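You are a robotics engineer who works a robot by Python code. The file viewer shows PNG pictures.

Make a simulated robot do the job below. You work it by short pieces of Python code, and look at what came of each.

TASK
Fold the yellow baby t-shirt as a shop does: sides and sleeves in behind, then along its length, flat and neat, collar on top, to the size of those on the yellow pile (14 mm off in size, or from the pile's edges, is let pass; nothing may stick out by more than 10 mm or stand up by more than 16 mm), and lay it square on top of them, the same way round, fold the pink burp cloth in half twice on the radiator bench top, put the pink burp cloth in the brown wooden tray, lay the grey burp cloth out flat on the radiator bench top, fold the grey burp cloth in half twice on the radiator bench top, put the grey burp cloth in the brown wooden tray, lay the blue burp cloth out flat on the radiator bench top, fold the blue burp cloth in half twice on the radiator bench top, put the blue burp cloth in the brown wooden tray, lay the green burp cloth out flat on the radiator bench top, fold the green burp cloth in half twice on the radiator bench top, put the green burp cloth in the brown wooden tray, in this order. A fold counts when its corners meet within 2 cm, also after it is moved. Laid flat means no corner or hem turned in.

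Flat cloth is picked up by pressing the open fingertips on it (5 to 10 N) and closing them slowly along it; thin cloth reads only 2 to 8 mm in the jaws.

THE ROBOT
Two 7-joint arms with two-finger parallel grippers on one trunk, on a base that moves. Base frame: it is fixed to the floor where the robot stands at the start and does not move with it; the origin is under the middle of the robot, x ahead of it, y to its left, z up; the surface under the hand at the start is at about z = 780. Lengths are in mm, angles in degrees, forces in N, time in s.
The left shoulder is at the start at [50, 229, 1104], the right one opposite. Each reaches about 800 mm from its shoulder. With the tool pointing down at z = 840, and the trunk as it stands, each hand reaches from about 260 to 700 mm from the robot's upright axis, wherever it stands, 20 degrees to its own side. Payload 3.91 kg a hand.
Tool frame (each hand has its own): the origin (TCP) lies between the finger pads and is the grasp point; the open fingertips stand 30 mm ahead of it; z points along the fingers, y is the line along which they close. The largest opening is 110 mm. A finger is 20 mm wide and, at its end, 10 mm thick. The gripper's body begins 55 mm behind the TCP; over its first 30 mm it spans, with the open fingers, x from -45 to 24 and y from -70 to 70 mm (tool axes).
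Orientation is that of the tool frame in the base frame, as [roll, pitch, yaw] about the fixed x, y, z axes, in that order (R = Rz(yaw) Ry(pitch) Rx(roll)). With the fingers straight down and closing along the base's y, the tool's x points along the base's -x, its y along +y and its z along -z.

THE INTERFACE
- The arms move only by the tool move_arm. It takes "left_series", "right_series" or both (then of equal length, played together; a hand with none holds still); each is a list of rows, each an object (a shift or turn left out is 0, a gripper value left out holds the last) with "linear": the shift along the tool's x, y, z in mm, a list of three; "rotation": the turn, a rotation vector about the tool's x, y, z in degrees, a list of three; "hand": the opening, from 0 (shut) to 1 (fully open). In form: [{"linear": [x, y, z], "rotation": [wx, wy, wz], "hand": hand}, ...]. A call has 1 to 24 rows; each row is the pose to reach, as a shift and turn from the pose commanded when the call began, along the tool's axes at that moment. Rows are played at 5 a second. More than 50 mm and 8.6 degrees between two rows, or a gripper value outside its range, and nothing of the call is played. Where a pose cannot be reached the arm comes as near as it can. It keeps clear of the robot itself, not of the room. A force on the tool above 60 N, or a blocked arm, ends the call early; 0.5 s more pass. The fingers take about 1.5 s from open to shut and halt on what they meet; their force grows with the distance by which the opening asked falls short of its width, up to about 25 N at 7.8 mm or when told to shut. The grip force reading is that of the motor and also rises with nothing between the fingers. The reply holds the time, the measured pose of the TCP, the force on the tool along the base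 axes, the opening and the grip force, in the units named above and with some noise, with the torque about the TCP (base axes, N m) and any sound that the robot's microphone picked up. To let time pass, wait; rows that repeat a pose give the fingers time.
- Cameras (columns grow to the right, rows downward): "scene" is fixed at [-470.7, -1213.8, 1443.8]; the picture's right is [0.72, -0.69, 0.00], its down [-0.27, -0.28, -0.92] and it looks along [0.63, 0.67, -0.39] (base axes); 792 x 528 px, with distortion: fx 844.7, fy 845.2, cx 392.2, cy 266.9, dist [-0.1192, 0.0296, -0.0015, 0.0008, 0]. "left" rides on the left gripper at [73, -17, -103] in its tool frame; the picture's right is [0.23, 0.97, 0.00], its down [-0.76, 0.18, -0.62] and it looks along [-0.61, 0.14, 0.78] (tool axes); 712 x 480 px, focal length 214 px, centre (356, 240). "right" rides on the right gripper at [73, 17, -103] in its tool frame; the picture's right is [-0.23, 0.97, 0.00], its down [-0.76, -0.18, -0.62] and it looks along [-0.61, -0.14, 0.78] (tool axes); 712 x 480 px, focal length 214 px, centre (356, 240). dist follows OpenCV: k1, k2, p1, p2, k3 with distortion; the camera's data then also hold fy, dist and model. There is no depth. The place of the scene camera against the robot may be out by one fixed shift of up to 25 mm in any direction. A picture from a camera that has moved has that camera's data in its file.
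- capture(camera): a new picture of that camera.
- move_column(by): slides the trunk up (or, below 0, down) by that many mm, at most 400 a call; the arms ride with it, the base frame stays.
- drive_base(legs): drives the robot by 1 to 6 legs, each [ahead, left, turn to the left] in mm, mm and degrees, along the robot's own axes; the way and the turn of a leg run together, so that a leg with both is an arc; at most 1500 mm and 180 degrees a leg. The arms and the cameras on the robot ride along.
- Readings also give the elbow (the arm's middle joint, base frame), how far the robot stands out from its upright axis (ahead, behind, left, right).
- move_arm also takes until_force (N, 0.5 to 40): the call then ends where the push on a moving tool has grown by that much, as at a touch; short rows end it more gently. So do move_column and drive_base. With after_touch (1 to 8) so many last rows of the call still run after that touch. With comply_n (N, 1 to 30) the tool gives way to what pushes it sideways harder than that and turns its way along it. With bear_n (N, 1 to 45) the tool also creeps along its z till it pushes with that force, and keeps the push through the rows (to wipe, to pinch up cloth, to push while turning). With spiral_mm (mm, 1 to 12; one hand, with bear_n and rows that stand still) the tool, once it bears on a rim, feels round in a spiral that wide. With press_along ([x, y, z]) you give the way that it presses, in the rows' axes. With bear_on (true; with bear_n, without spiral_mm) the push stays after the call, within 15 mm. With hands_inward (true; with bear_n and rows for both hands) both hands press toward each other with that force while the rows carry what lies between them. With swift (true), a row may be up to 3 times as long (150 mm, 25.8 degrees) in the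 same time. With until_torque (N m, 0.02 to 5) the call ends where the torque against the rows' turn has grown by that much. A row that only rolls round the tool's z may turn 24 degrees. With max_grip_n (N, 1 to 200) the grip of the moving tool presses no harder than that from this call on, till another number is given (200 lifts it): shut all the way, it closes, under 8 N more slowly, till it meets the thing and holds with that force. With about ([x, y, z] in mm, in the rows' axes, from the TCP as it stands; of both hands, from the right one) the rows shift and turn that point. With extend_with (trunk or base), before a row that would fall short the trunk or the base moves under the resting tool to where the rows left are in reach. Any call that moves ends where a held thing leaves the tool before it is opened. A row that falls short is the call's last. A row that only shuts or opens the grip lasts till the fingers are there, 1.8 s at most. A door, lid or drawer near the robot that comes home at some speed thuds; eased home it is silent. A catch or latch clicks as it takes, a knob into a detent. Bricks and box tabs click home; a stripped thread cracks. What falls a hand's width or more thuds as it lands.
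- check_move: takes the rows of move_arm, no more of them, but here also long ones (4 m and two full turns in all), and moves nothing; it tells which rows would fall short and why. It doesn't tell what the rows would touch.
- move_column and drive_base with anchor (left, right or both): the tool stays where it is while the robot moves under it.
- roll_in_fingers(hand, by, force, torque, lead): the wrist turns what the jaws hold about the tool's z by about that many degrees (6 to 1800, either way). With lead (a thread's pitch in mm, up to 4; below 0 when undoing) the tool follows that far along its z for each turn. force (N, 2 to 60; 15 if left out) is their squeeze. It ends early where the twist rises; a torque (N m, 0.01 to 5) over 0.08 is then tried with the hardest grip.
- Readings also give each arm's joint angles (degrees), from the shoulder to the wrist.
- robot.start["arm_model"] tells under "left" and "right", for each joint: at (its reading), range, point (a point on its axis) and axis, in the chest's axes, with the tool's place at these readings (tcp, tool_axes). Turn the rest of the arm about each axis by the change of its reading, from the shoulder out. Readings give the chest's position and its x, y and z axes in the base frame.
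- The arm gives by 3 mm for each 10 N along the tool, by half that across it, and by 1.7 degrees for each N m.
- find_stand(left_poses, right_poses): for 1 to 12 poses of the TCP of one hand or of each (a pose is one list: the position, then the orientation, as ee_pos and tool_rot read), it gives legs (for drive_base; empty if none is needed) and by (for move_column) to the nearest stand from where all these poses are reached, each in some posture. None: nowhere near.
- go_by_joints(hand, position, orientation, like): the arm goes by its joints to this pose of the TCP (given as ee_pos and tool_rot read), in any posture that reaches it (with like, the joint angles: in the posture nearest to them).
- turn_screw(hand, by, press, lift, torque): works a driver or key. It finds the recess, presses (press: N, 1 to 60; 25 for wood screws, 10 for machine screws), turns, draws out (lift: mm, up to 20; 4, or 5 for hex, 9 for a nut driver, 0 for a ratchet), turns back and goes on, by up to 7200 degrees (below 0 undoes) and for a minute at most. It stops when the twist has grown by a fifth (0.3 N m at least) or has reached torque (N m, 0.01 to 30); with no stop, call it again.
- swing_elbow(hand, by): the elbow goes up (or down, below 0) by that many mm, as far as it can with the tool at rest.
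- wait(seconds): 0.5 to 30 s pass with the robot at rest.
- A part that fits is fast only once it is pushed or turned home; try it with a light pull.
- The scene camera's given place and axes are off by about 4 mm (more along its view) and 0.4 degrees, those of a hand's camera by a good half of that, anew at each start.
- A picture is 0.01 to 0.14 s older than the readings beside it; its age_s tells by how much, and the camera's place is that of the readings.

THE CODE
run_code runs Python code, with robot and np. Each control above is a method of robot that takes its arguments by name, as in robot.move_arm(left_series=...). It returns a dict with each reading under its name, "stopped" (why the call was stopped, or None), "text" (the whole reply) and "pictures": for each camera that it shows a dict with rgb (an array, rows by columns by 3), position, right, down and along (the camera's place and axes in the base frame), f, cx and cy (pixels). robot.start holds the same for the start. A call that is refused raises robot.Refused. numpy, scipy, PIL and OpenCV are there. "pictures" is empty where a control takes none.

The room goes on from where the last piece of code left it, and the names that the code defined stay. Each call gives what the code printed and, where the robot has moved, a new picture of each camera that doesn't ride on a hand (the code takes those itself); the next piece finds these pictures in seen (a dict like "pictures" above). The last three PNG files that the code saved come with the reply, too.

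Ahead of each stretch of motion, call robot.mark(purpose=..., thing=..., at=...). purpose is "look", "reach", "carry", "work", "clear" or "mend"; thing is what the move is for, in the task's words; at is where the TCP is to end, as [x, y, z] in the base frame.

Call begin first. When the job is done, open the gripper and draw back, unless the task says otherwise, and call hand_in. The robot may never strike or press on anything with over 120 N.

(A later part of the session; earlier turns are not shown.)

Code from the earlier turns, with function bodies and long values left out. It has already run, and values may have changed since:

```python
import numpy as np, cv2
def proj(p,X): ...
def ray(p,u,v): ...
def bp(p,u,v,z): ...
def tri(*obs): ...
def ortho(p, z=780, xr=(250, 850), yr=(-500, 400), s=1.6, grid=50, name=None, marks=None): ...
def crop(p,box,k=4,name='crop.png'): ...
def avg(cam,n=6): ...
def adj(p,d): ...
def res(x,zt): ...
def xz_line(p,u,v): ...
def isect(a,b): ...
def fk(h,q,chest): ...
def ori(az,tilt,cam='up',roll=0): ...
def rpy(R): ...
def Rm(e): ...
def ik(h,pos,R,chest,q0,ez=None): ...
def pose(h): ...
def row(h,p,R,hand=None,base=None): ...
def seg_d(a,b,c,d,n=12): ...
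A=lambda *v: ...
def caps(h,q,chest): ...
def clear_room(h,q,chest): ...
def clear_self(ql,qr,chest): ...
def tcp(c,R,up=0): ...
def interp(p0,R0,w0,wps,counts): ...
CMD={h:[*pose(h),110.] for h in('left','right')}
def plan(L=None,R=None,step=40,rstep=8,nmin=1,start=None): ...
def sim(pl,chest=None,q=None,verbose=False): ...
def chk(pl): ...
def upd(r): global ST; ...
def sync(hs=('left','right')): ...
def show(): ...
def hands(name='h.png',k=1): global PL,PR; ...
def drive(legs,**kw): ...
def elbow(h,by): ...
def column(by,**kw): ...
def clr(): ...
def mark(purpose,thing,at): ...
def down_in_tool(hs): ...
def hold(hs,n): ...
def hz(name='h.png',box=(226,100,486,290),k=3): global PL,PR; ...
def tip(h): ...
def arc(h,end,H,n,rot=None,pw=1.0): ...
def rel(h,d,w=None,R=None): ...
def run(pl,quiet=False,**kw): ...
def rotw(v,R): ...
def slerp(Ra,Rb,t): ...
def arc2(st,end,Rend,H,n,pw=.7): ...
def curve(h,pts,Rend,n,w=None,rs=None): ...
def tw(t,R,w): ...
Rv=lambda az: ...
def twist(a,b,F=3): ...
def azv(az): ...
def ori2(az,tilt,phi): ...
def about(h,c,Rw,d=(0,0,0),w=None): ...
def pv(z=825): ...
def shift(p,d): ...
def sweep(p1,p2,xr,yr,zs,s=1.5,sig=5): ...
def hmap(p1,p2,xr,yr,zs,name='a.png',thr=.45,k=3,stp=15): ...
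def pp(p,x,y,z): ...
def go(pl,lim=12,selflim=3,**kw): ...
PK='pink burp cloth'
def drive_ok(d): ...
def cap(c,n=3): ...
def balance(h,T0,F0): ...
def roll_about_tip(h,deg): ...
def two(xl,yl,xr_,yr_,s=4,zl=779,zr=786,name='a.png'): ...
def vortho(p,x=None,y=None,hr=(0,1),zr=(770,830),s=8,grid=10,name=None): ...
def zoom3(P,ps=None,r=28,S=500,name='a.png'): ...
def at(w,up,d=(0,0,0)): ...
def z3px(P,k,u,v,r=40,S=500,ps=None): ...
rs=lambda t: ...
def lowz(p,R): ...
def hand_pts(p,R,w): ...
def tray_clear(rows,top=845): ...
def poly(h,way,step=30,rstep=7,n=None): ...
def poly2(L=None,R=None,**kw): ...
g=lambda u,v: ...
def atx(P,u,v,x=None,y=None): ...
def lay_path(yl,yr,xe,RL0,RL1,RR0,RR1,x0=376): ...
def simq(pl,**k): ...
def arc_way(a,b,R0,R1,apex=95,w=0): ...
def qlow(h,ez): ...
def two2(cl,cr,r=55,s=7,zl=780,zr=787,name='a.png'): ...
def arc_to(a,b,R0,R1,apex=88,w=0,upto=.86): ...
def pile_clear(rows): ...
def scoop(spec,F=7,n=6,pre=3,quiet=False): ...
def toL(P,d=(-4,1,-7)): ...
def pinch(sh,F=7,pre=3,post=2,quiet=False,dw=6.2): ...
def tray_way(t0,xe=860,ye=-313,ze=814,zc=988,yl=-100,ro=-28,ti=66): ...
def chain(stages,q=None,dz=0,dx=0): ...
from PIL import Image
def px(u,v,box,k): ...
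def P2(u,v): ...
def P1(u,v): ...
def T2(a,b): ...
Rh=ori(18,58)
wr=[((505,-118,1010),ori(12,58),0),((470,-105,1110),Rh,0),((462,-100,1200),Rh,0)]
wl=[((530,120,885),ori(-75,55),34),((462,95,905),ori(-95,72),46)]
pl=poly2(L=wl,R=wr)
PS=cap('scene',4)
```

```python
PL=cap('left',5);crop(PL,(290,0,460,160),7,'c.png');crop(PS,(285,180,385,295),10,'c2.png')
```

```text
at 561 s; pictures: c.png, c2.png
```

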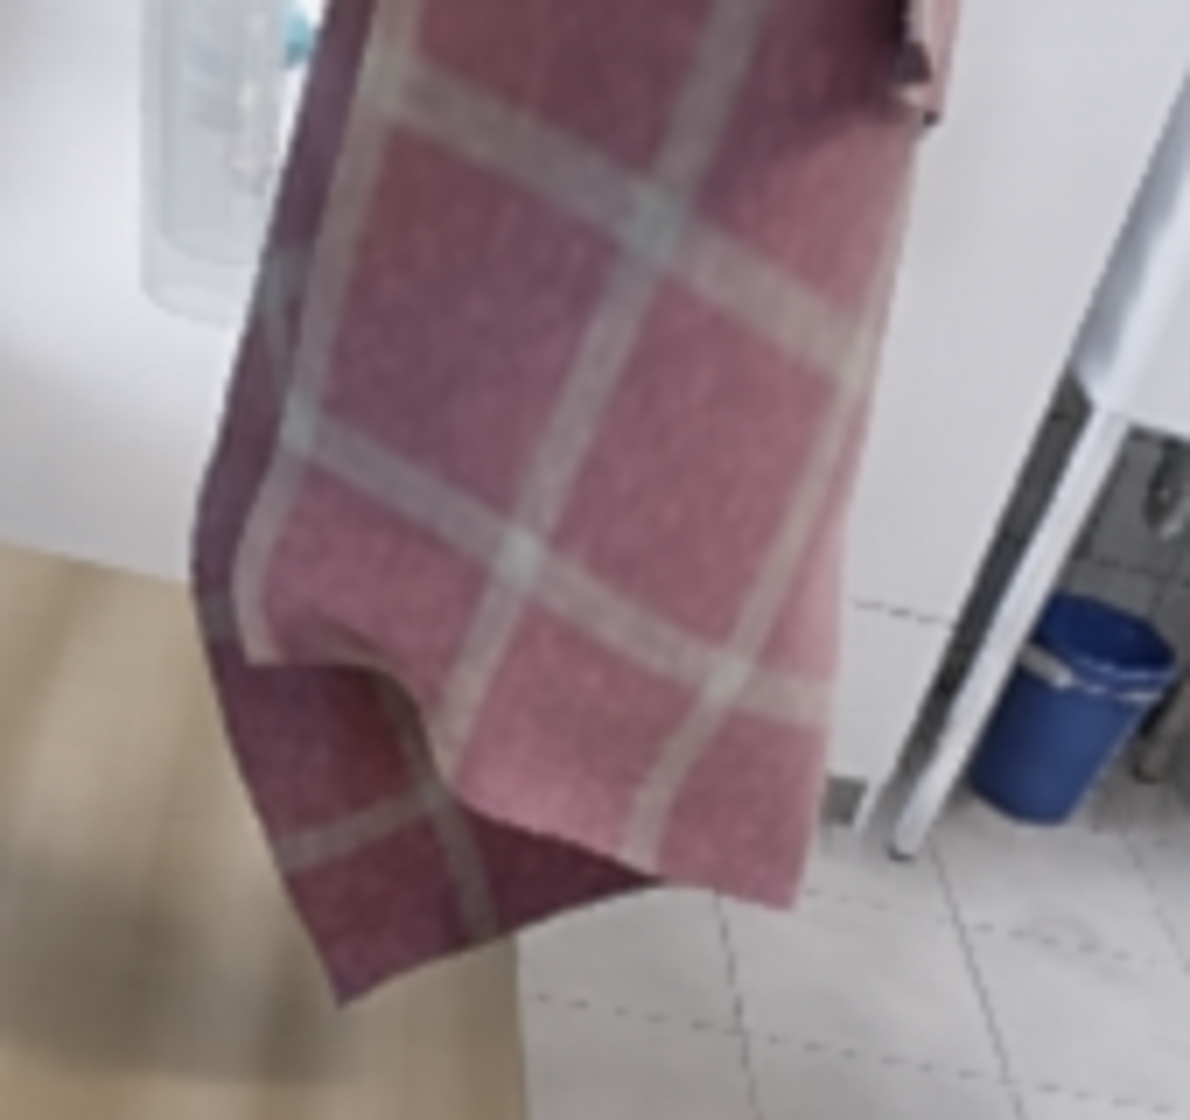

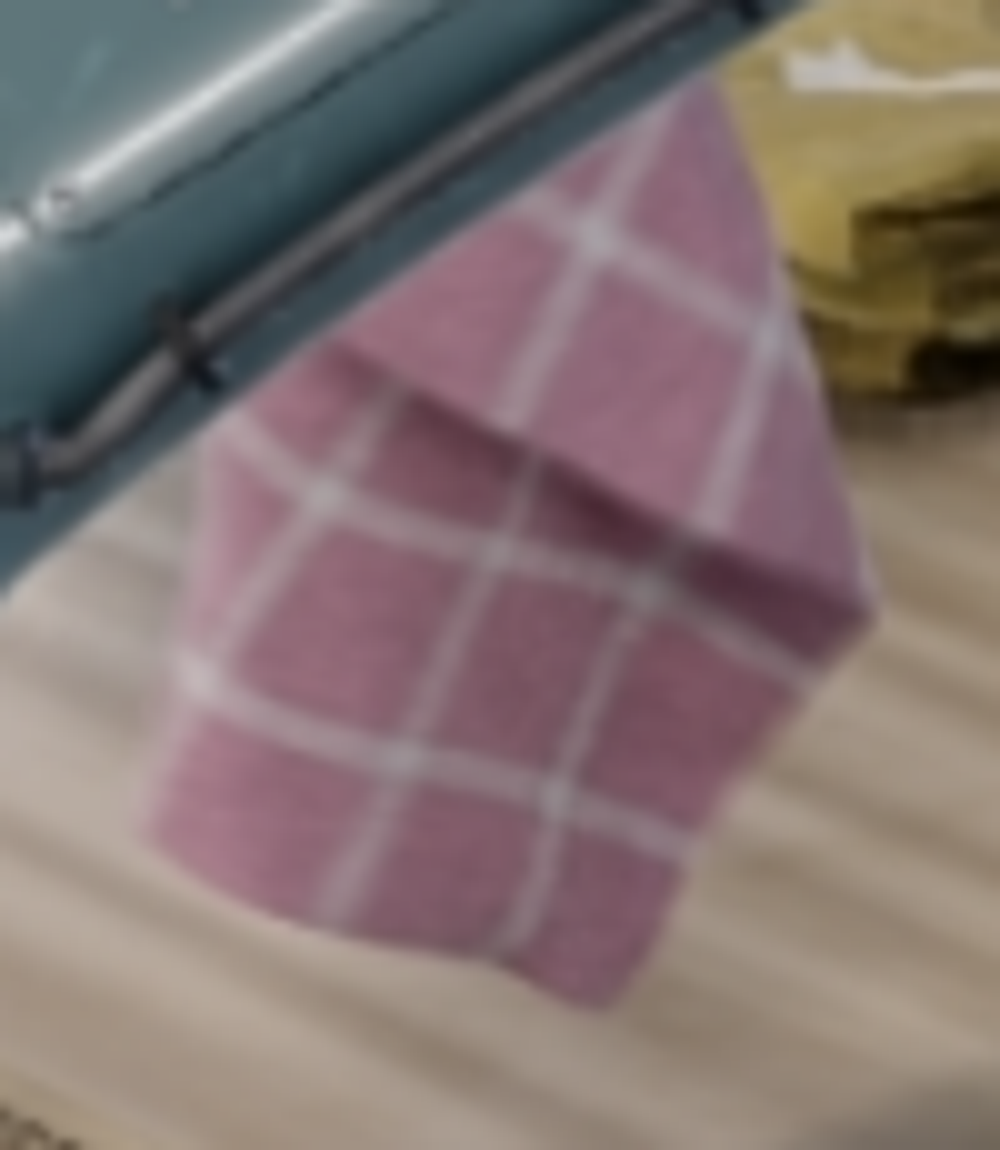

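```python
from scipy.optimize import least_squares
def fit_grid(P,uv,sheet,d0=250,pairs=None):
    """depths along rays so that neighbour distances match the sheet"""
    rays=[ray(P,*a) for a in uv];S=np.array(sheet,float)
    pr=pairs or [(i,j) for i in range(len(S)) for j in range(i) if np.linalg.norm(S[i]-S[j])<60]
    def X(d): return np.array([o+t*dd for (o,dd),t in zip(rays,d)])
    out=[]
    for s in range(12):
        r=least_squares(lambda d:[np.linalg.norm(X(d)[i]-X(d)[j])-np.linalg.norm(S[i]-S[j]) for i,j in pr],d0+np.random.randn(len(S))*25)
        out.append((round(r.cost,2),X(r.x).round()))
    out.sort(key=lambda a:a[0]);return out
def PLc(u,v): return (290+u/7,v/7)
uv=[PLc(*a) for a in[(298,428),(520,560),(722,682),(390,85),(660,222),(850,365),(258,660),(452,775),(640,868)]]
sh=[(37,3),(37,43),(37,83),(77,3),(77,43),(77,83),(0,3),(0,43),(0,83)]
o=fit_grid(PL,uv[:6],sh[:6],300)
for c,X in o[:12:3]: print(c,X.tolist())
print('C4',tri((PL,*PLc(342,1005)),(PS,285+60.5,180+100.5)))
print('fold bottom',tri((PL,*PLc(797,908)),(PS,285+13.5,180+83.5)))
o_,d_=ray(PL,*PLc(248,662))
for t in range(260,360,15): X=o_+t*d_;print(t,X.round(),round(np.linalg.norm(X-tip('right'))))
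```

```text
5.41 [[490.0, -68.0, 928.0], [454.0, -78.0, 916.0], [423.0, -53.0, 916.0], [483.0, -92.0, 960.0], [444.0, -86.0, 956.0], [420.0, -54.0, 955.0]]
5.41 [[490.0, -68.0, 928.0], [454.0, -78.0, 916.0], [423.0, -53.0, 916.0], [483.0, -92.0, 960.0], [444.0, -86.0, 956.0], [420.0, -54.0, 955.0]]
5.54 [[491.0, -78.0, 925.0], [457.0, -57.0, 923.0], [420.0, -67.0, 910.0], [483.0, -88.0, 961.0], [447.0, -69.0, 960.0], [412.0, -83.0, 948.0]]
7.77 [[491.0, -83.0, 923.0], [454.0, -78.0, 916.0], [423.0, -54.0, 915.0], [483.0, -79.0, 963.0], [444.0, -86.0, 956.0], [420.0, -55.0, 955.0]]
C4 (array([ 470.1, -115.4,  811.3]), [2.7, 2.7])
fold bottom (array([383.5, -91. , 864.8]), [0.5, 0.5])
260 [494. -39. 909.] 299
275 [494. -52. 903.] 302
290 [494. -66. 897.] 306
305 [495. -80. 891.] 311
320 [495. -93. 885.] 317
335 [ 496. -107.  879.] 323
350 [ 496. -121.  873.] 329
at 561 s; pictures: none, as the robot has not moved
```

```python
wr=[((462,-100,1200),ori(96,58),0)]
wl=[((474,20,903),ori(-107,92),46)]
pl=poly2(L=wl,R=wr);sim(pl,verbose=True);print(lowz(*pl['left'][-1][:2]))
mark('mend',PK,pl['left'][-1][0]);go(pl)
import time
PS=cap('scene',4);PL=cap('left',4);crop(PS,(270,150,400,300),7,'c2.png');crop(PL,(230,0,500,260),4,'c.png')
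```

```text
0 left [ 58.  62. -60.  98. -33.  67. -79.] [219. 437. 954.] (123, 'cam', 'bar', 0)
0 right [120.  33. -63. 112. -99.  89.  59.] [ 306. -442. 1174.] (116, 'fing', 'bar', 0)
4 left [ 56.  56. -59.  93. -29.  69. -83.] [239. 418. 934.] (127, 'cam', 'bar', 4)
4 right [109.  39. -53. 108. -85.  78.  28.] [ 311. -471. 1122.] (114, 'fing', 'bar', 4)
8 left [ 54.  49. -59.  88. -26.  72. -87.] [259. 394. 913.] (134, 'cam', 'bar', 8)
8 right [100.  36. -46.  94. -67.  81.  -5.] [ 332. -457. 1088.] (104, 'body', 'bar', 8)
11 left [ 54.  44. -58.  83. -24.  75. -89.] [274. 373. 898.] (142, 'cam', 'bar', 11)
11 right [ 98.  28. -42.  79. -57.  92. -25.] [ 353. -423. 1082.] (84, 'body', 'bar', 11)
sim 12 rows {'left': (123, 'cam', 'bar', 0), 'lefterr': 0, 'right': (84, 'body', 'bar', 11), 'righterr': 0, 'self': (289, 'fing', 'fing', 11)}
854.0139706633531
{'left': (123, 'cam', 'bar'), 'right': (84, 'body', 'bar'), 'self': (289, 'fing', 'fing')}
  reply: ['stops so far: 1']
t 564.3 stopped None base [29.9, -59.5, -0.2] chest [28.1, -58.6, 1029.5]
  left [482.5, 48.5, 901.8] [2.5, -88.2, 70.3] F [0.7, -0.6, 0.0] w 45.8 g 0.1 elb [273.9, 374.0, 901.1] q [55, 44, -60, 83, -23, 75, -90] err [-0.3 -0.2 -0.2]
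  right [465.9, -125.8, 1215.9] [-179.7, -58.0, 96.0] F [-0.6, 0.1, -0.6] w 2.0 g 24.8 elb [350.8, -425.0, 1085.0] q [99, 29, -44, 79, -56, 91, -26] err [ 1.2 -0.5  0. ]
[(141, 'cam', 'bar'), (83, 'body', 'bar')] (289, 'fing', 'fing')
at 565 s; pictures: scene, c2.png, c.png
```

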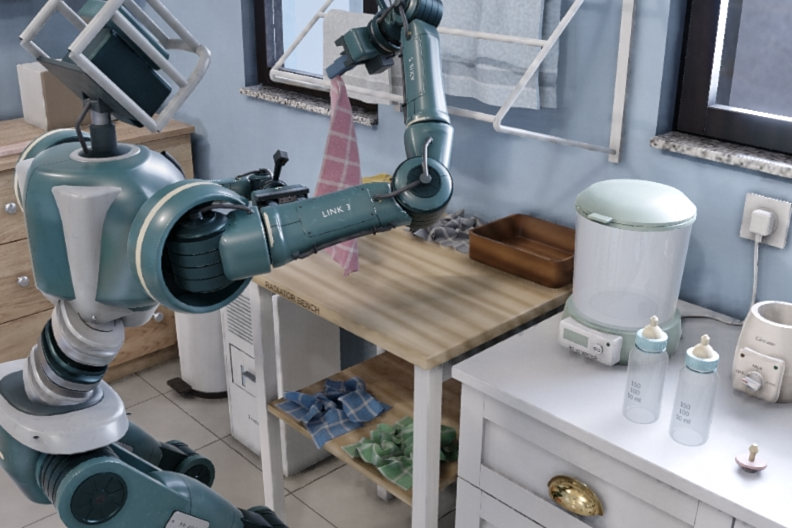

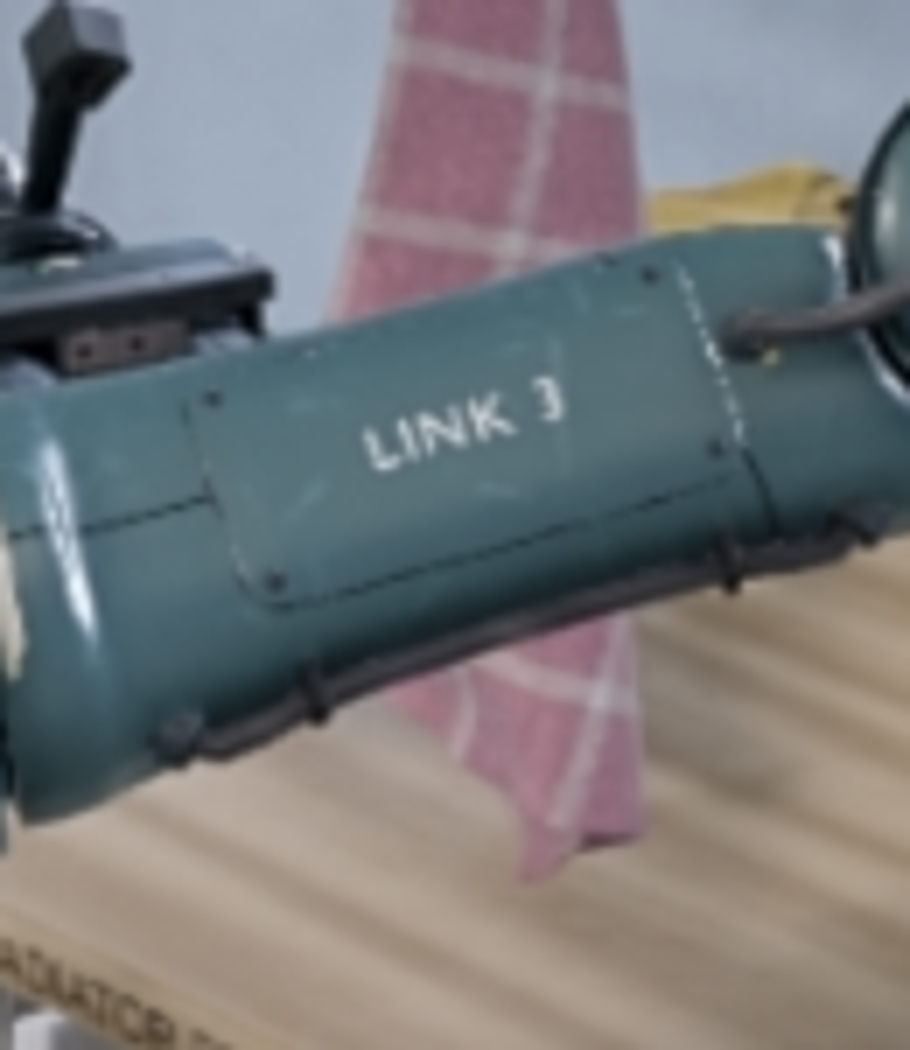

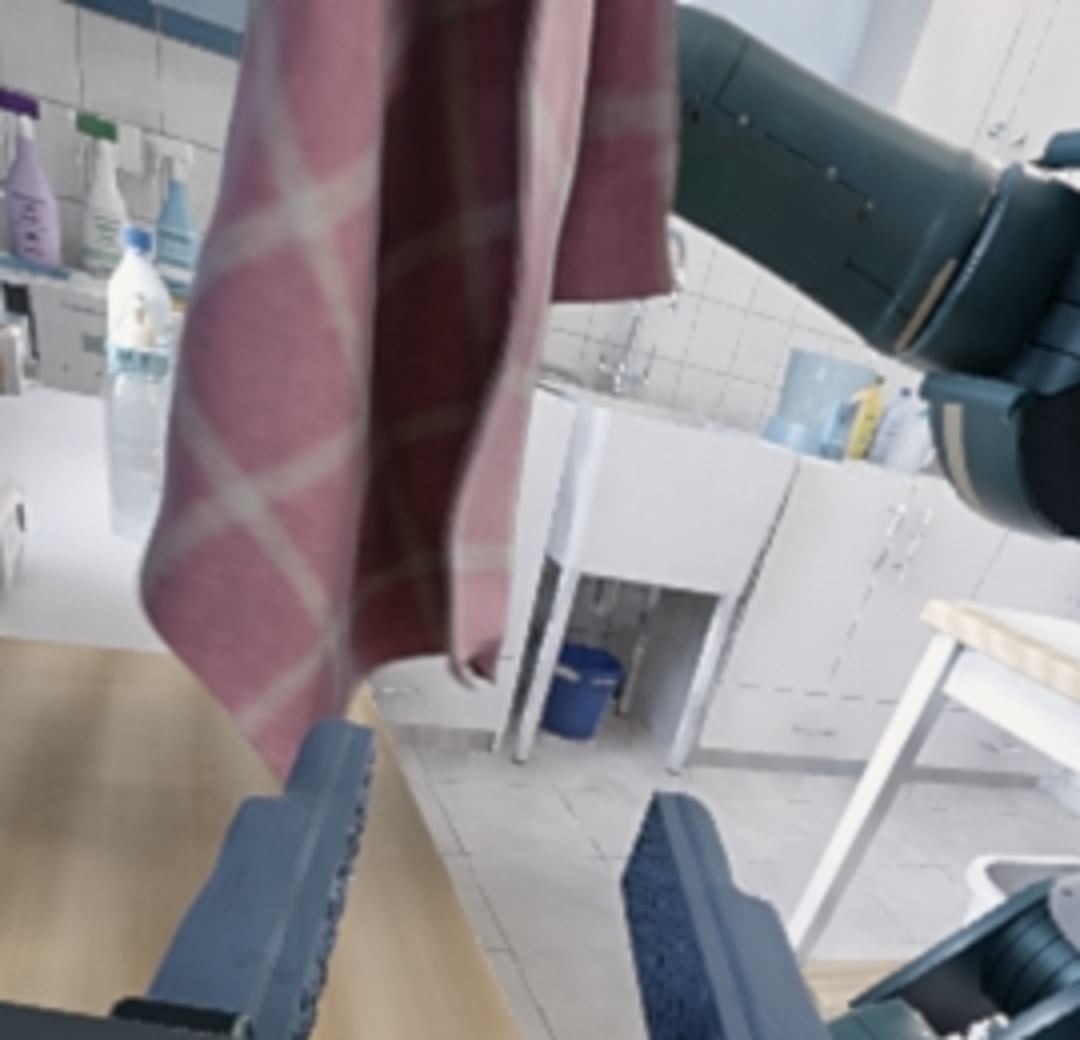

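```python
def Lc(u,v): return (230+u/4,v/4)
def Sc(u,v): return (270+u/7,150+v/7)
o_,d_=ray(PL,*Lc(478,687))
for t in range(220,290,10): X=o_+t*d_;print(t,X.round(),round(np.linalg.norm(X-tip('right'))),((proj(PS,X)-[270,150])*7).round())
for a in[(452,555),(505,378),(523,100),(535,0)]:
    o_,d_=ray(PL,*Lc(*a));print(a,[((o_+t*d_).round().tolist(),((proj(PS,o_+t*d_)-[270,150])*7).round().tolist()) for t in(195,210,225,240)])
print(((proj(PS,tip('right'))-[0,0])).round(1),((proj(PS,tip('left'))-[270,150])*7).round())
```

```text
220 [458. -49. 898.] 306 [322. 565.]
230 [455. -58. 895.] 308 [334. 587.]
240 [452. -67. 891.] 311 [345. 610.]
250 [449. -76. 888.] 313 [357. 633.]
260 [445. -85. 885.] 316 [369. 657.]
270 [442. -94. 882.] 319 [381. 680.]
280 [ 439. -103.  878.] 323 [393. 704.]
(452, 555) [([475.0, -37.0, 929.0], [336.0, 429.0]), ([470.0, -51.0, 926.0], [357.0, 456.0]), ([466.0, -65.0, 923.0], [378.0, 484.0]), ([462.0, -79.0, 920.0], [400.0, 511.0])]
(505, 378) [([470.0, -39.0, 961.0], [325.0, 324.0]), ([465.0, -54.0, 960.0], [345.0, 342.0]), ([460.0, -68.0, 960.0], [366.0, 361.0]), ([456.0, -82.0, 959.0], [386.0, 379.0])]
(523, 100) [([476.0, -39.0, 998.0], [338.0, 187.0]), ([471.0, -54.0, 1000.0], [359.0, 194.0]), ([467.0, -68.0, 1002.0], [381.0, 201.0]), ([463.0, -82.0, 1004.0], [403.0, 207.0])]
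(535, 0) [([477.0, -38.0, 1008.0], [337.0, 147.0]), ([473.0, -52.0, 1011.0], [358.0, 150.0]), ([469.0, -66.0, 1014.0], [380.0, 153.0]), ([465.0, -80.0, 1017.0], [402.0, 156.0])]
[331.2  72.6] [209. 470.]
at 565 s; pictures: none, as the robot has not moved
```

```python
PL_a=PL
pl=poly2(L=[((478,-20,906),ori(-107,92),30)],step=18);mark('mend',PK,pl['left'][-1][0]);go(pl,quiet=True)
PL=cap('left',4);crop(PL,(230,0,500,260),4,'c.png')
```

```text
{'left': (138, 'cam', 'bar'), 'self': (272, 'fing', 'fing')}
  reply: ['stops so far: 1']
at 567 s; pictures: scene, c.png
```

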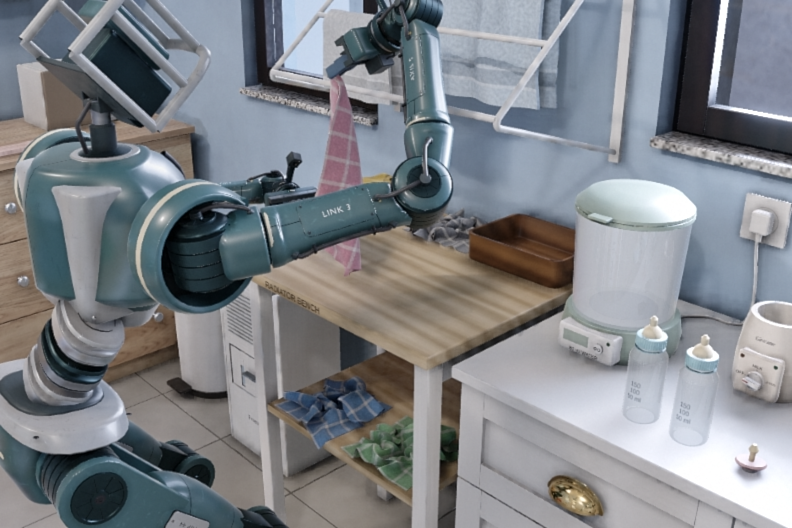

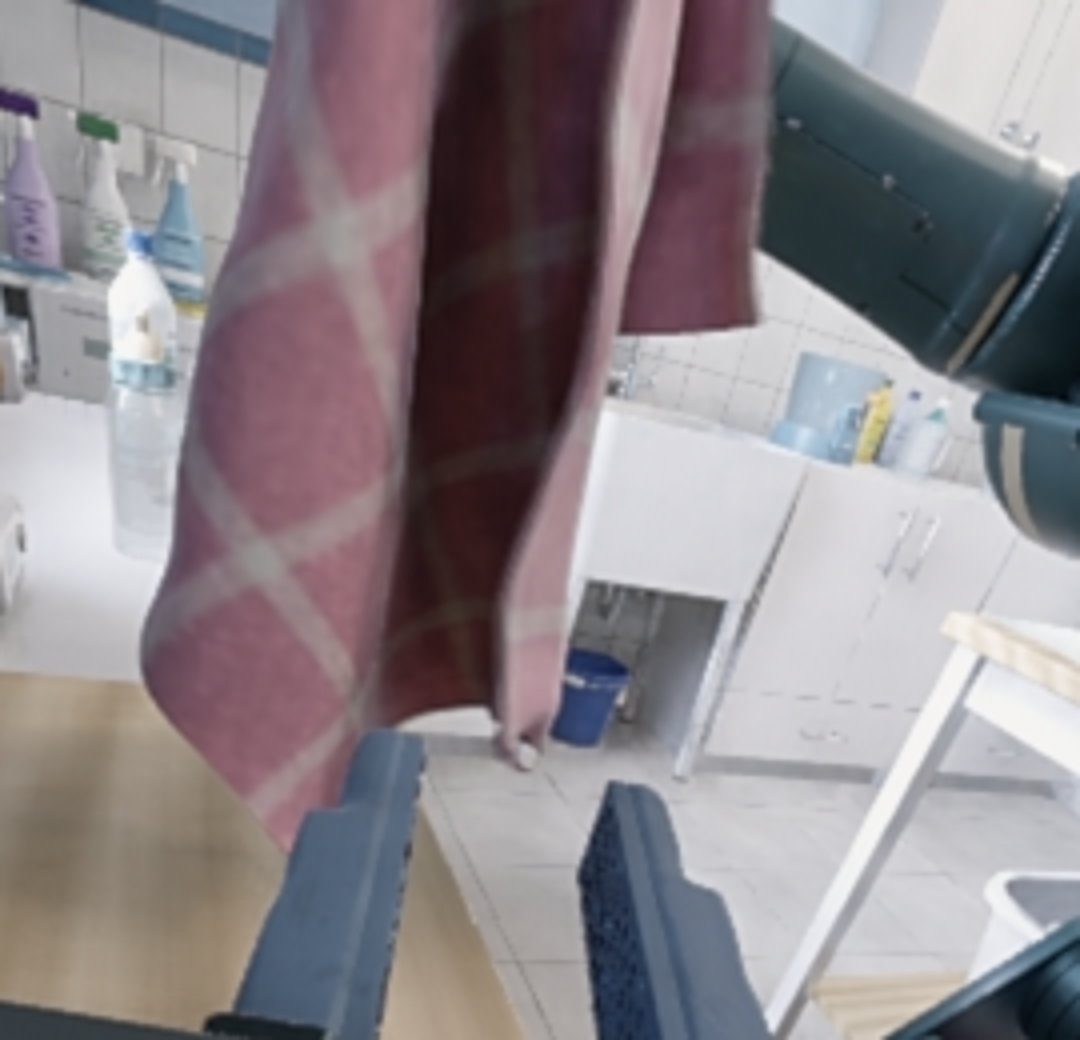

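```python
for a,b in[((478,687),(527,770)),((455,555),(505,628)),((672,293),(757,323)),((307,212),(340,242)),((238,497),(258,560)),((142,592),(142,660))]:
    print(a,tri((PL_a,*Lc(*a)),(PL,*Lc(*b))))
ims=[]
for i in range(6):
    p=robot.capture(camera='left')['pictures']['left'];ims.append(p['rgb'][100:215,320:400]);time.sleep(.12)
im=Image.fromarray(np.hstack(ims));im.resize((im.width*3,im.height*3),Image.BICUBIC).save('c.png')
t=tip('left');R=CMD['left'][1];print(t)
for s in(0,20,40,60): print(s,((proj(PL,t+R[:,2]*s)-[230,0])*4).round())
```

```text
(478, 687) (array([449.9, -74. , 888.2]), [0.9, 0.9])
(455, 555) (array([460.3, -83.3, 918.4]), [0.9, 0.9])
(672, 293) (array([ 406. , -111.7,  985. ]), [0.3, 0.3])
(307, 212) (array([ 494.7, -152.8,  978.9]), [0.8, 0.8])
(238, 497) (array([ 512.7, -107.2,  918.1]), [1.0, 1.0])
(142, 592) (array([ 536.7, -110.2,  890.4]), [1.6, 1.6])
[478. -20. 906.]
0 [505. 806.]
20 [505. 756.]
40 [505. 714.]
60 [505. 679.]
at 567 s; pictures: c.png
```

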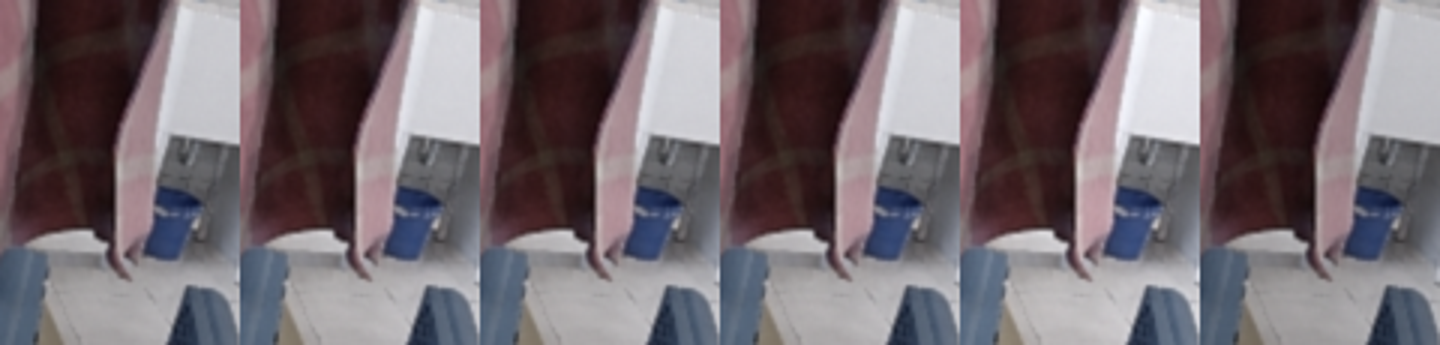

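```python
PS=cap('scene',4);PL=cap('left',4);crop(PS,(270,150,400,300),7,'c2.png');crop(PL,(230,0,500,260),4,'c.png')
for a in[(520,770),(497,628),(555,430),(605,150)]:
    o_,d_=ray(PL,*Lc(*a));print(a,[((o_+t*d_).round().tolist(),round(np.linalg.norm(o_+t*d_-tip('right'))),((proj(PS,o_+t*d_)-[270,150])*7).round().tolist()) for t in(160,175,190,205,220)])
```

```text
(520, 770) [([473.0, -28.0, 909.0], 300, [314.0, 491.0]), ([468.0, -40.0, 903.0], 303, [327.0, 528.0]), ([462.0, -53.0, 897.0], 306, [341.0, 566.0]), ([456.0, -66.0, 892.0], 310, [355.0, 604.0]), ([451.0, -78.0, 886.0], 315, [368.0, 642.0])]
(497, 628) [([480.0, -39.0, 931.0], 277, [355.0, 422.0]), ([475.0, -52.0, 927.0], 278, [372.0, 452.0]), ([469.0, -66.0, 923.0], 280, [390.0, 483.0]), ([464.0, -79.0, 919.0], 282, [408.0, 514.0]), ([459.0, -93.0, 915.0], 285, [426.0, 545.0])]
(555, 430) [([476.0, -43.0, 961.0], 246, [350.0, 321.0]), ([470.0, -57.0, 960.0], 244, [367.0, 342.0]), ([465.0, -70.0, 959.0], 243, [385.0, 362.0]), ([459.0, -84.0, 958.0], 243, [402.0, 383.0]), ([454.0, -98.0, 957.0], 244, [420.0, 404.0])]
(605, 150) [([478.0, -42.0, 994.0], 215, [352.0, 202.0]), ([473.0, -56.0, 996.0], 209, [370.0, 210.0]), ([467.0, -70.0, 998.0], 205, [387.0, 218.0]), ([462.0, -84.0, 1000.0], 201, [406.0, 227.0]), ([457.0, -98.0, 1002.0], 198, [424.0, 235.0])]
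at 567 s; pictures: c2.png, c.png
```

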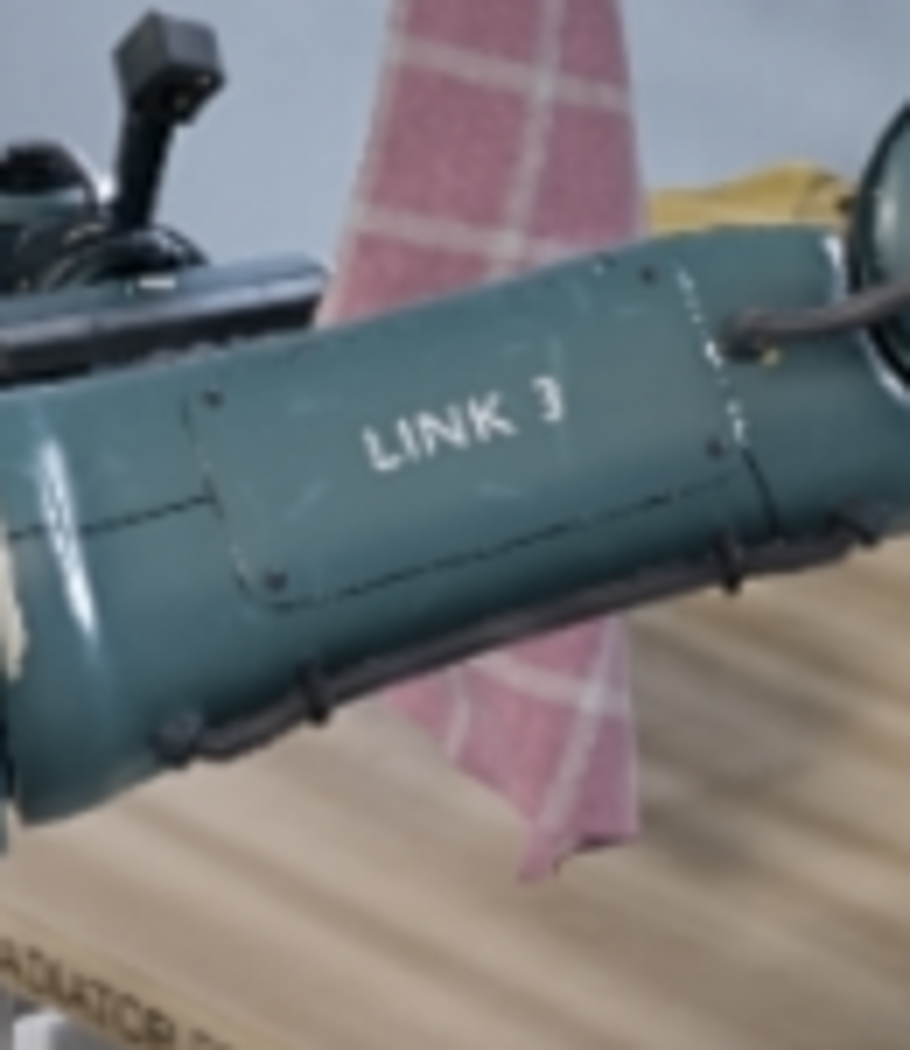

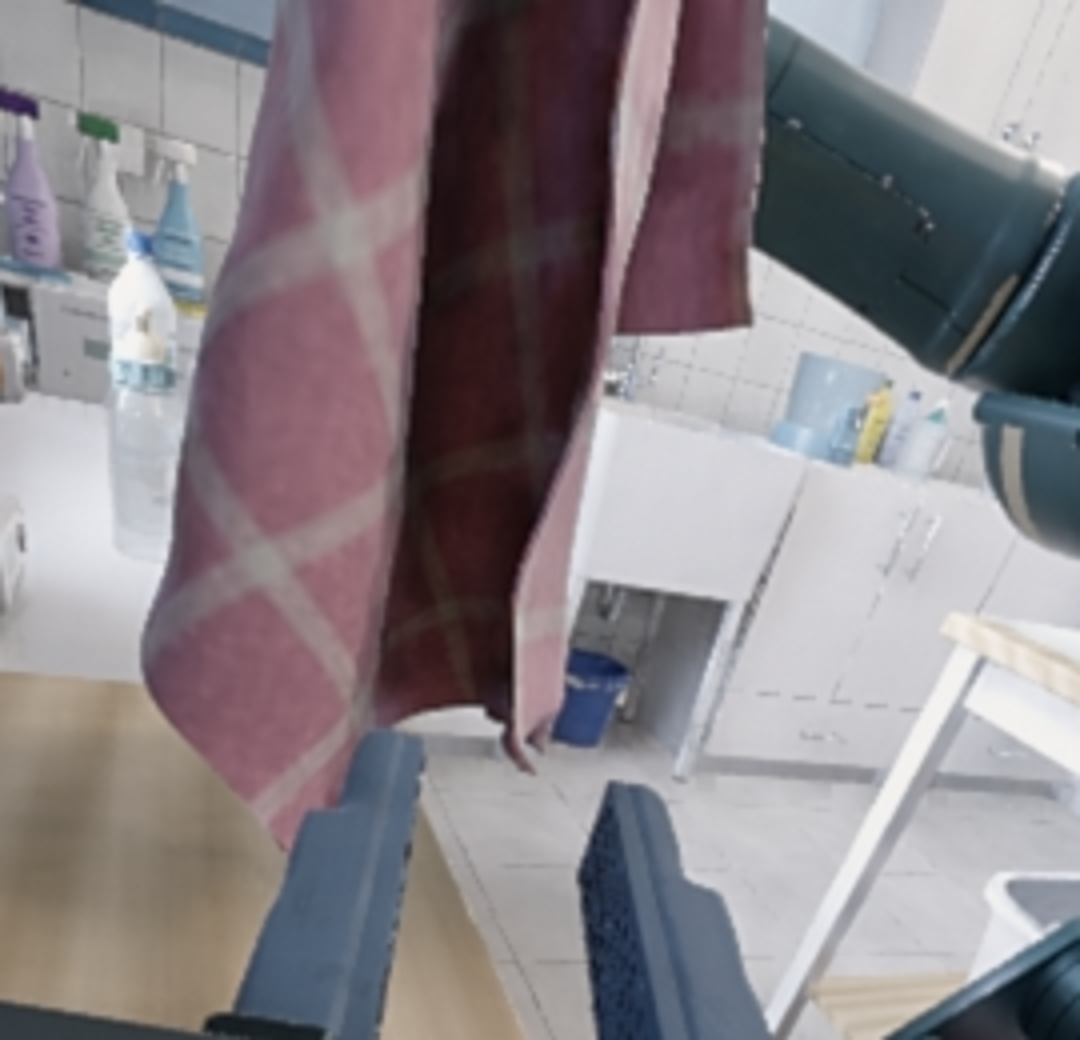

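```python
PL_b=PL
pl=poly2(L=[((457,-84,904),ori(-107,92),30)],step=18);mark('mend',PK,pl['left'][-1][0]);go(pl,quiet=True)
PL=cap('left',4);crop(PL,(230,40,500,300),4,'c.png')
```

```text
{'left': (140, 'cam', 'bar'), 'self': (234, 'cam', 'fing')}
  reply: ['stops so far: 1']
at 568 s; pictures: scene, c.png
```

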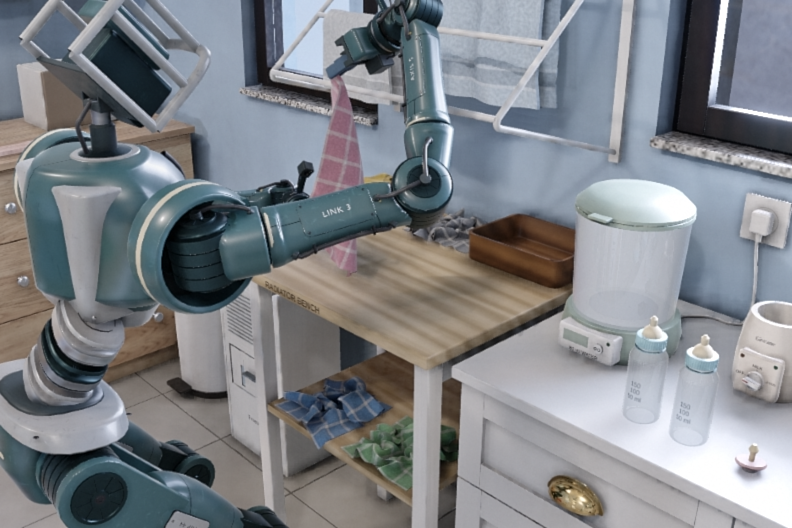

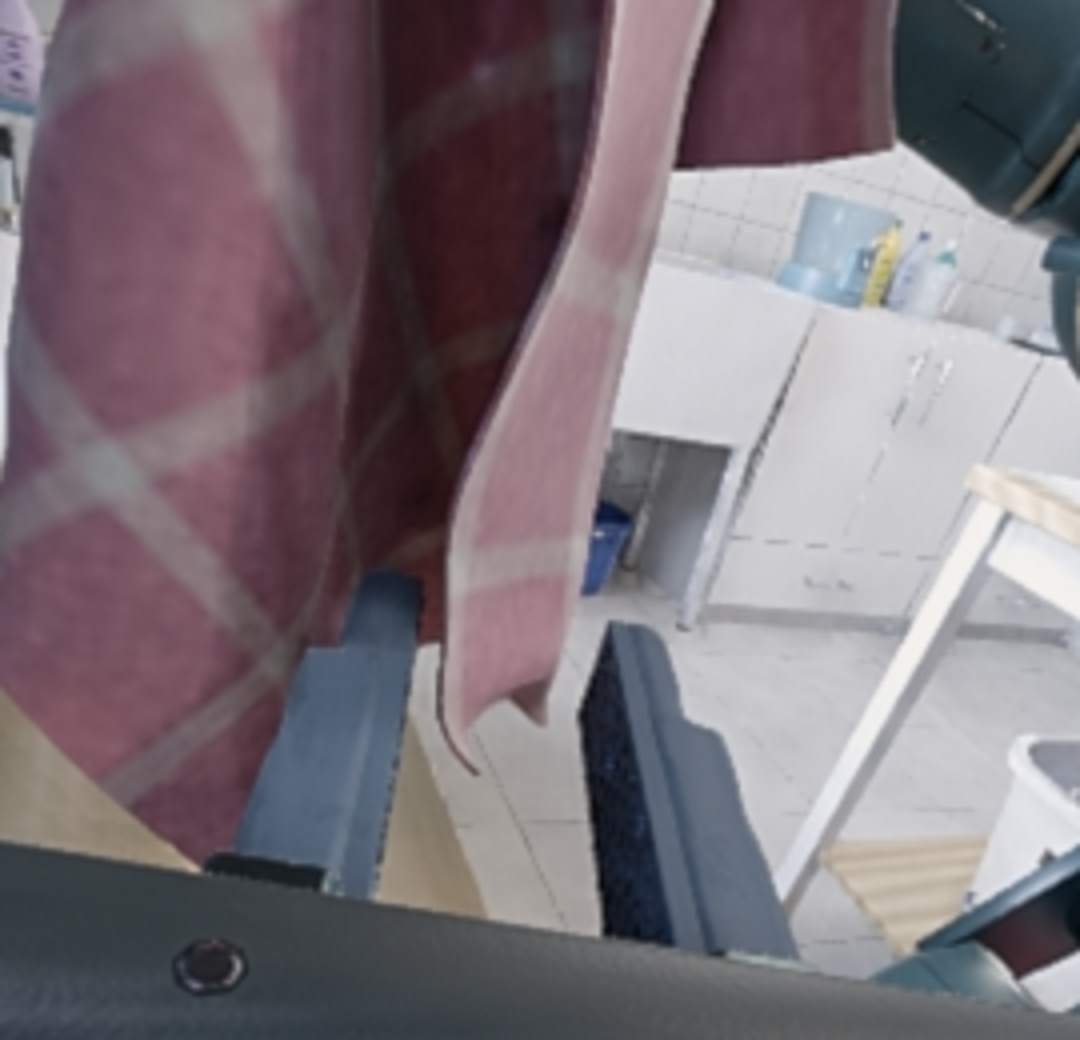

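```python
def Ld(u,v): return (230+u/4,40+v/4)
t=tip('left');R=CMD['left'][1]
for a,b in[((535,772),(477,773)),((514,628),(450,578)),((575,420),(555,280)),((750,323),(893,147)),((258,560),(105,470)),((545,748),(545,722))]:
    X,e=tri((PL_b,*Lc(*a)),(PL,*Ld(*b)));print(a,X,e,'tool',((X-t)@R).round(1))
```

```text
(535, 772) [467.5 -46.4 902. ] [5.4, 5.4] tool [ -0.6   1.  -39.1]
(514, 628) [480.2 -40.7 932.3] [4.5, 4.5] tool [ 30.   -9.5 -47.2]
(575, 420) [533.4  99.3 974. ] [2.7, 2.7] tool [  76.9  -19.5 -195.1]
(750, 323) [437.5 -60.  981.8] [0.4, 0.4] tool [ 78.4  25.7 -14.5]
(258, 560) [518.3 -69.2 929.5] [2.1, 2.1] tool [ 26.6 -54.3 -31.2]
(545, 748) [446.2 -79.8 891.1] [1.3, 1.3] tool [-12.9  11.6  -1.3]
at 568 s; pictures: none, as the robot has not moved
```

```python
PL=cap('left',4);crop(PL,(230,40,500,300),4,'c.png')
def onplane(P,uv,p0,n):
    o,d=ray(P,*uv);return o+d*((p0-o)@n)/(d@n)
for s in(-45,-35,-25,-15,-5,5):
    X=[onplane(PL,Ld(*a),t+R[:,2]*s,R[:,2]) for a in[(477,773),(450,578),(555,280)]]
    print(s,[((x-t)@R).round().tolist() for x in X],np.linalg.norm(np.diff(X,axis=0),axis=1).round(1),round(X[0][2]))
```

```text
-45 [[5.0, -5.0, -45.0], [31.0, -14.0, -45.0], [61.0, -10.0, -45.0]] [27.1 30.3] 907
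-35 [[-3.0, -4.0, -35.0], [26.0, -13.0, -35.0], [60.0, -9.0, -35.0]] [30.2 33.7] 900
-25 [[-10.0, -3.0, -25.0], [22.0, -13.0, -25.0], [58.0, -8.0, -25.0]] [33.2 37.1] 893
-15 [[-17.0, -1.0, -15.0], [17.0, -13.0, -15.0], [57.0, -8.0, -15.0]] [36.3 40.5] 886
-5 [[-25.0, -0.0, -5.0], [12.0, -12.0, -5.0], [56.0, -7.0, -5.0]] [39.3 43.9] 879
5 [[-32.0, 1.0, 5.0], [8.0, -12.0, 5.0], [55.0, -6.0, 5.0]] [42.3 47.3] 872
at 568 s; pictures: c.png
```

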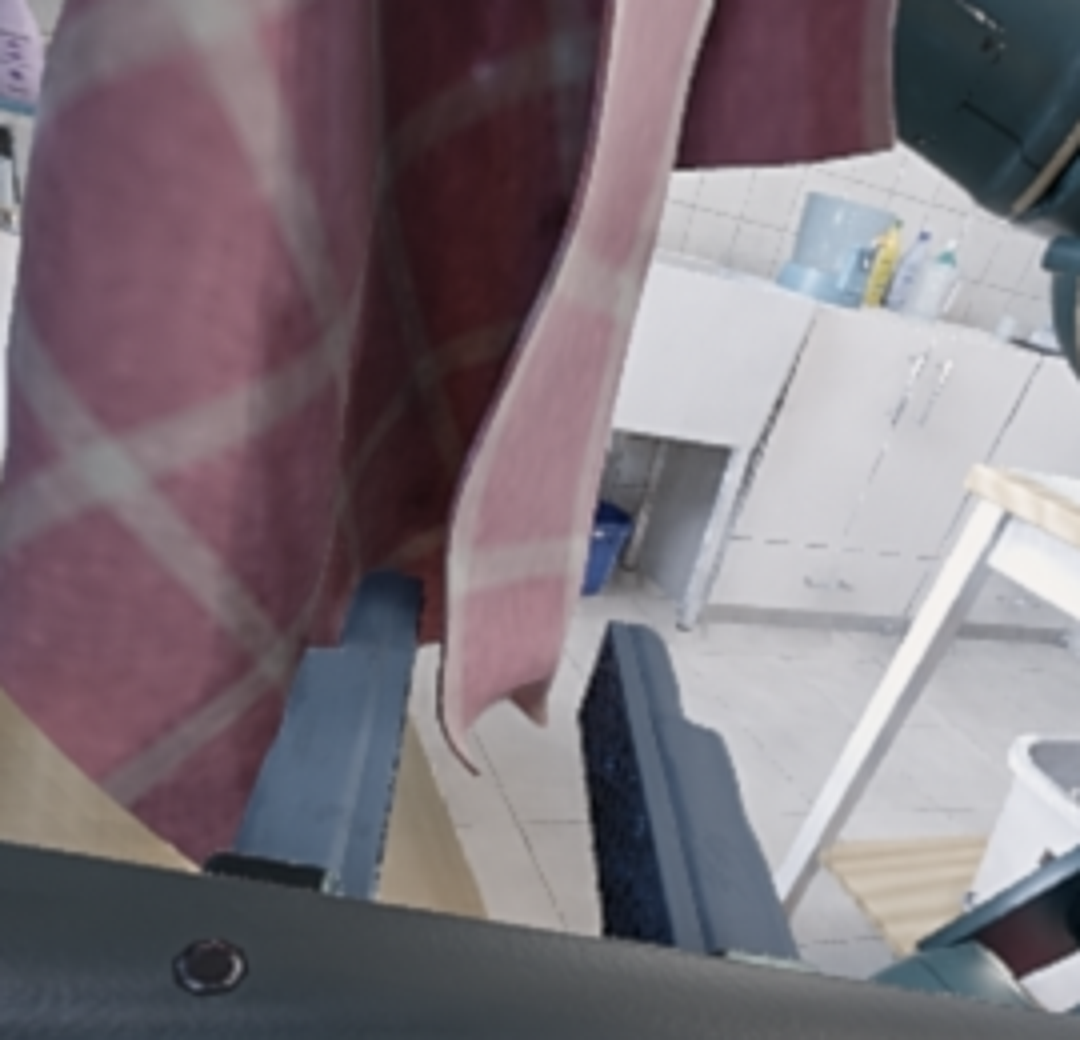

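```python
p,R,w=CMD['left'];p=p.copy()+R[:,1]*-4
mark('mend',PK,p)
run({'left':[(p,R,15),(p,R,0),(p,R,0),(p,R,0),(p,R,0),(p,R,0)]})
wr=[((410,-128,1160),ori(62,55),0),((384,-178,1065),ori(28,48),0),((380,-197,985),ori(12,43),0)]
wl=[((405,-32,922),ori(-100,72),0),((378,45,958),ori(-92,45),0),((376,72,977),ori(-88,30),0)]
pl=poly2(L=wl,R=wr);sim(pl,verbose=True);chk(pl)
print([round(np.linalg.norm((a[0]+30*a[1][:,2])-(b[0]+30*b[1][:,2]))) for a,b in zip(pl['left'],pl['right'])])
```

```text
reply: ['stops so far: 1']
t 569.6 stopped None base [29.9, -59.5, -0.2] chest [28.1, -58.6, 1029.5]
  left [469.3, -56.0, 902.7] [0.7, -88.2, 72.3] F [1.1, -0.6, -0.1] w 2.0 g 25.7 elb [302.0, 328.0, 883.8] q [55, 34, -63, 87, -29, 61, -86] err [-0.3  0.5 -0.3]
  right [465.9, -125.7, 1215.9] [-179.7, -57.9, 95.8] F [-0.7, 0.0, -0.6] w 2.0 g 24.9 elb [351.0, -424.9, 1085.1] q [99, 29, -44, 79, -56, 91, -26] err [ 1.2 -0.4  0. ]
[(146, 'cam', 'bar'), (84, 'body', 'bar')] (234, 'cam', 'fing')
0 left [ 57.  39. -64.  95. -32.  57. -82.] [293. 353. 898.] (142, 'cam', 'bar', 0)
0 right [ 98.  33. -44.  88. -58.  86. -17.] [ 340. -447. 1082.] (95, 'body', 'bar', 0)
4 left [ 69.  57. -69. 117. -45.  50. -59.] [254. 420. 970.] (144, 'wrist', 'bar', 4)
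4 right [101.  48. -47. 116. -72.  78.  17.] [ 290. -508. 1086.] (149, 'body', 'bar', 4)
8 left [ 85.  65. -70. 124. -55.  63. -37.] [ 227.  443. 1023.] (142, 'wrist', 'bar', 8)
8 right [106.  55. -53. 135. -84.  85.  51.] [ 258. -532. 1094.] (178, 'fing', 'bar', 8)
12 left [ 99.  61. -71. 123. -60.  81. -20.] [ 243.  432. 1061.] (135, 'body', 'bar', 12)
12 right [ 170.   40. -134.  144.  -84.   50.   81.] [ 135. -476. 1270.] (187, 'cam', 'bar', 12)
sim 13 rows {'left': (135, 'body', 'bar', 12), 'lefterr': 0, 'right': (95, 'body', 'bar', 0), 'righterr': np.float64(20.3), 'self': (193, 'cam', 'fing', 5)}
check: right hand would fall short: row 12, 13 (row 12: joint 4 at its end (1 is at the shoulder); short by 17.0 mm and 3.0 degrees; the last pose is in reach with the trunk moved by -50.0 mm; with extend_with the robot looks for a place from which the rows are in reach)
[290, 282, 274, 265, 257, 251, 246, 244, 245, 249, 253, 259, 269]
at 570 s; pictures: scene
```

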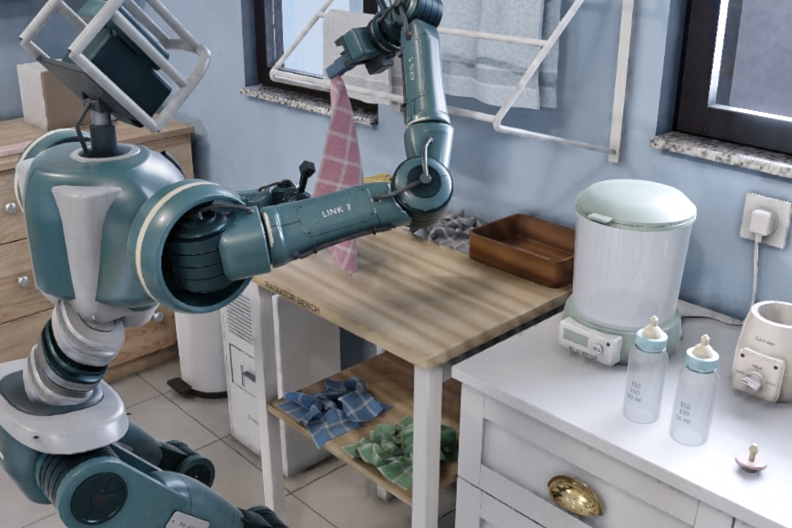

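```python
wr=[((410,-128,1160),ori(68,52),0),((384,-178,1065),ori(42,42),0),((380,-197,985),ori(28,33),0)]
pl=poly2(L=wl,R=wr);mark('mend',PK,pl['right'][-1][0]);go(pl)
PS=cap('scene',4);crop(PS,(220,150,420,350),5,'c2.png');hands()
```

```text
{'left': (135, 'body', 'bar'), 'right': (97, 'body', 'bar'), 'self': (193, 'cam', 'fing')}
  reply: ['stops so far: 1']
t 572.4 stopped None base [29.9, -59.5, -0.2] chest [28.0, -58.5, 1030.0]
  left [375.1, 87.2, 1003.3] [-179.7, -29.9, -88.2] F [-0.3, -2.2, -0.3] w 2.0 g 25.3 elb [239.9, 432.0, 1067.0] q [101, 61, -73, 123, -60, 80, -21] err [-0.4  0.2  0.3]
  right [366.4, -204.7, 1009.7] [-179.6, -33.3, 27.9] F [0.1, 1.0, -0.2] w 2.2 g 24.7 elb [257.0, -538.1, 1071.1] q [100, 57, -63, 141, -87, 90, 58] err [ 0.8 -0.  -0.5]
[(134, 'body', 'bar'), (172, 'cam', 'bar')] (223, 'cam', 'body')
at 574 s; pictures: scene, c2.png, h.png
```

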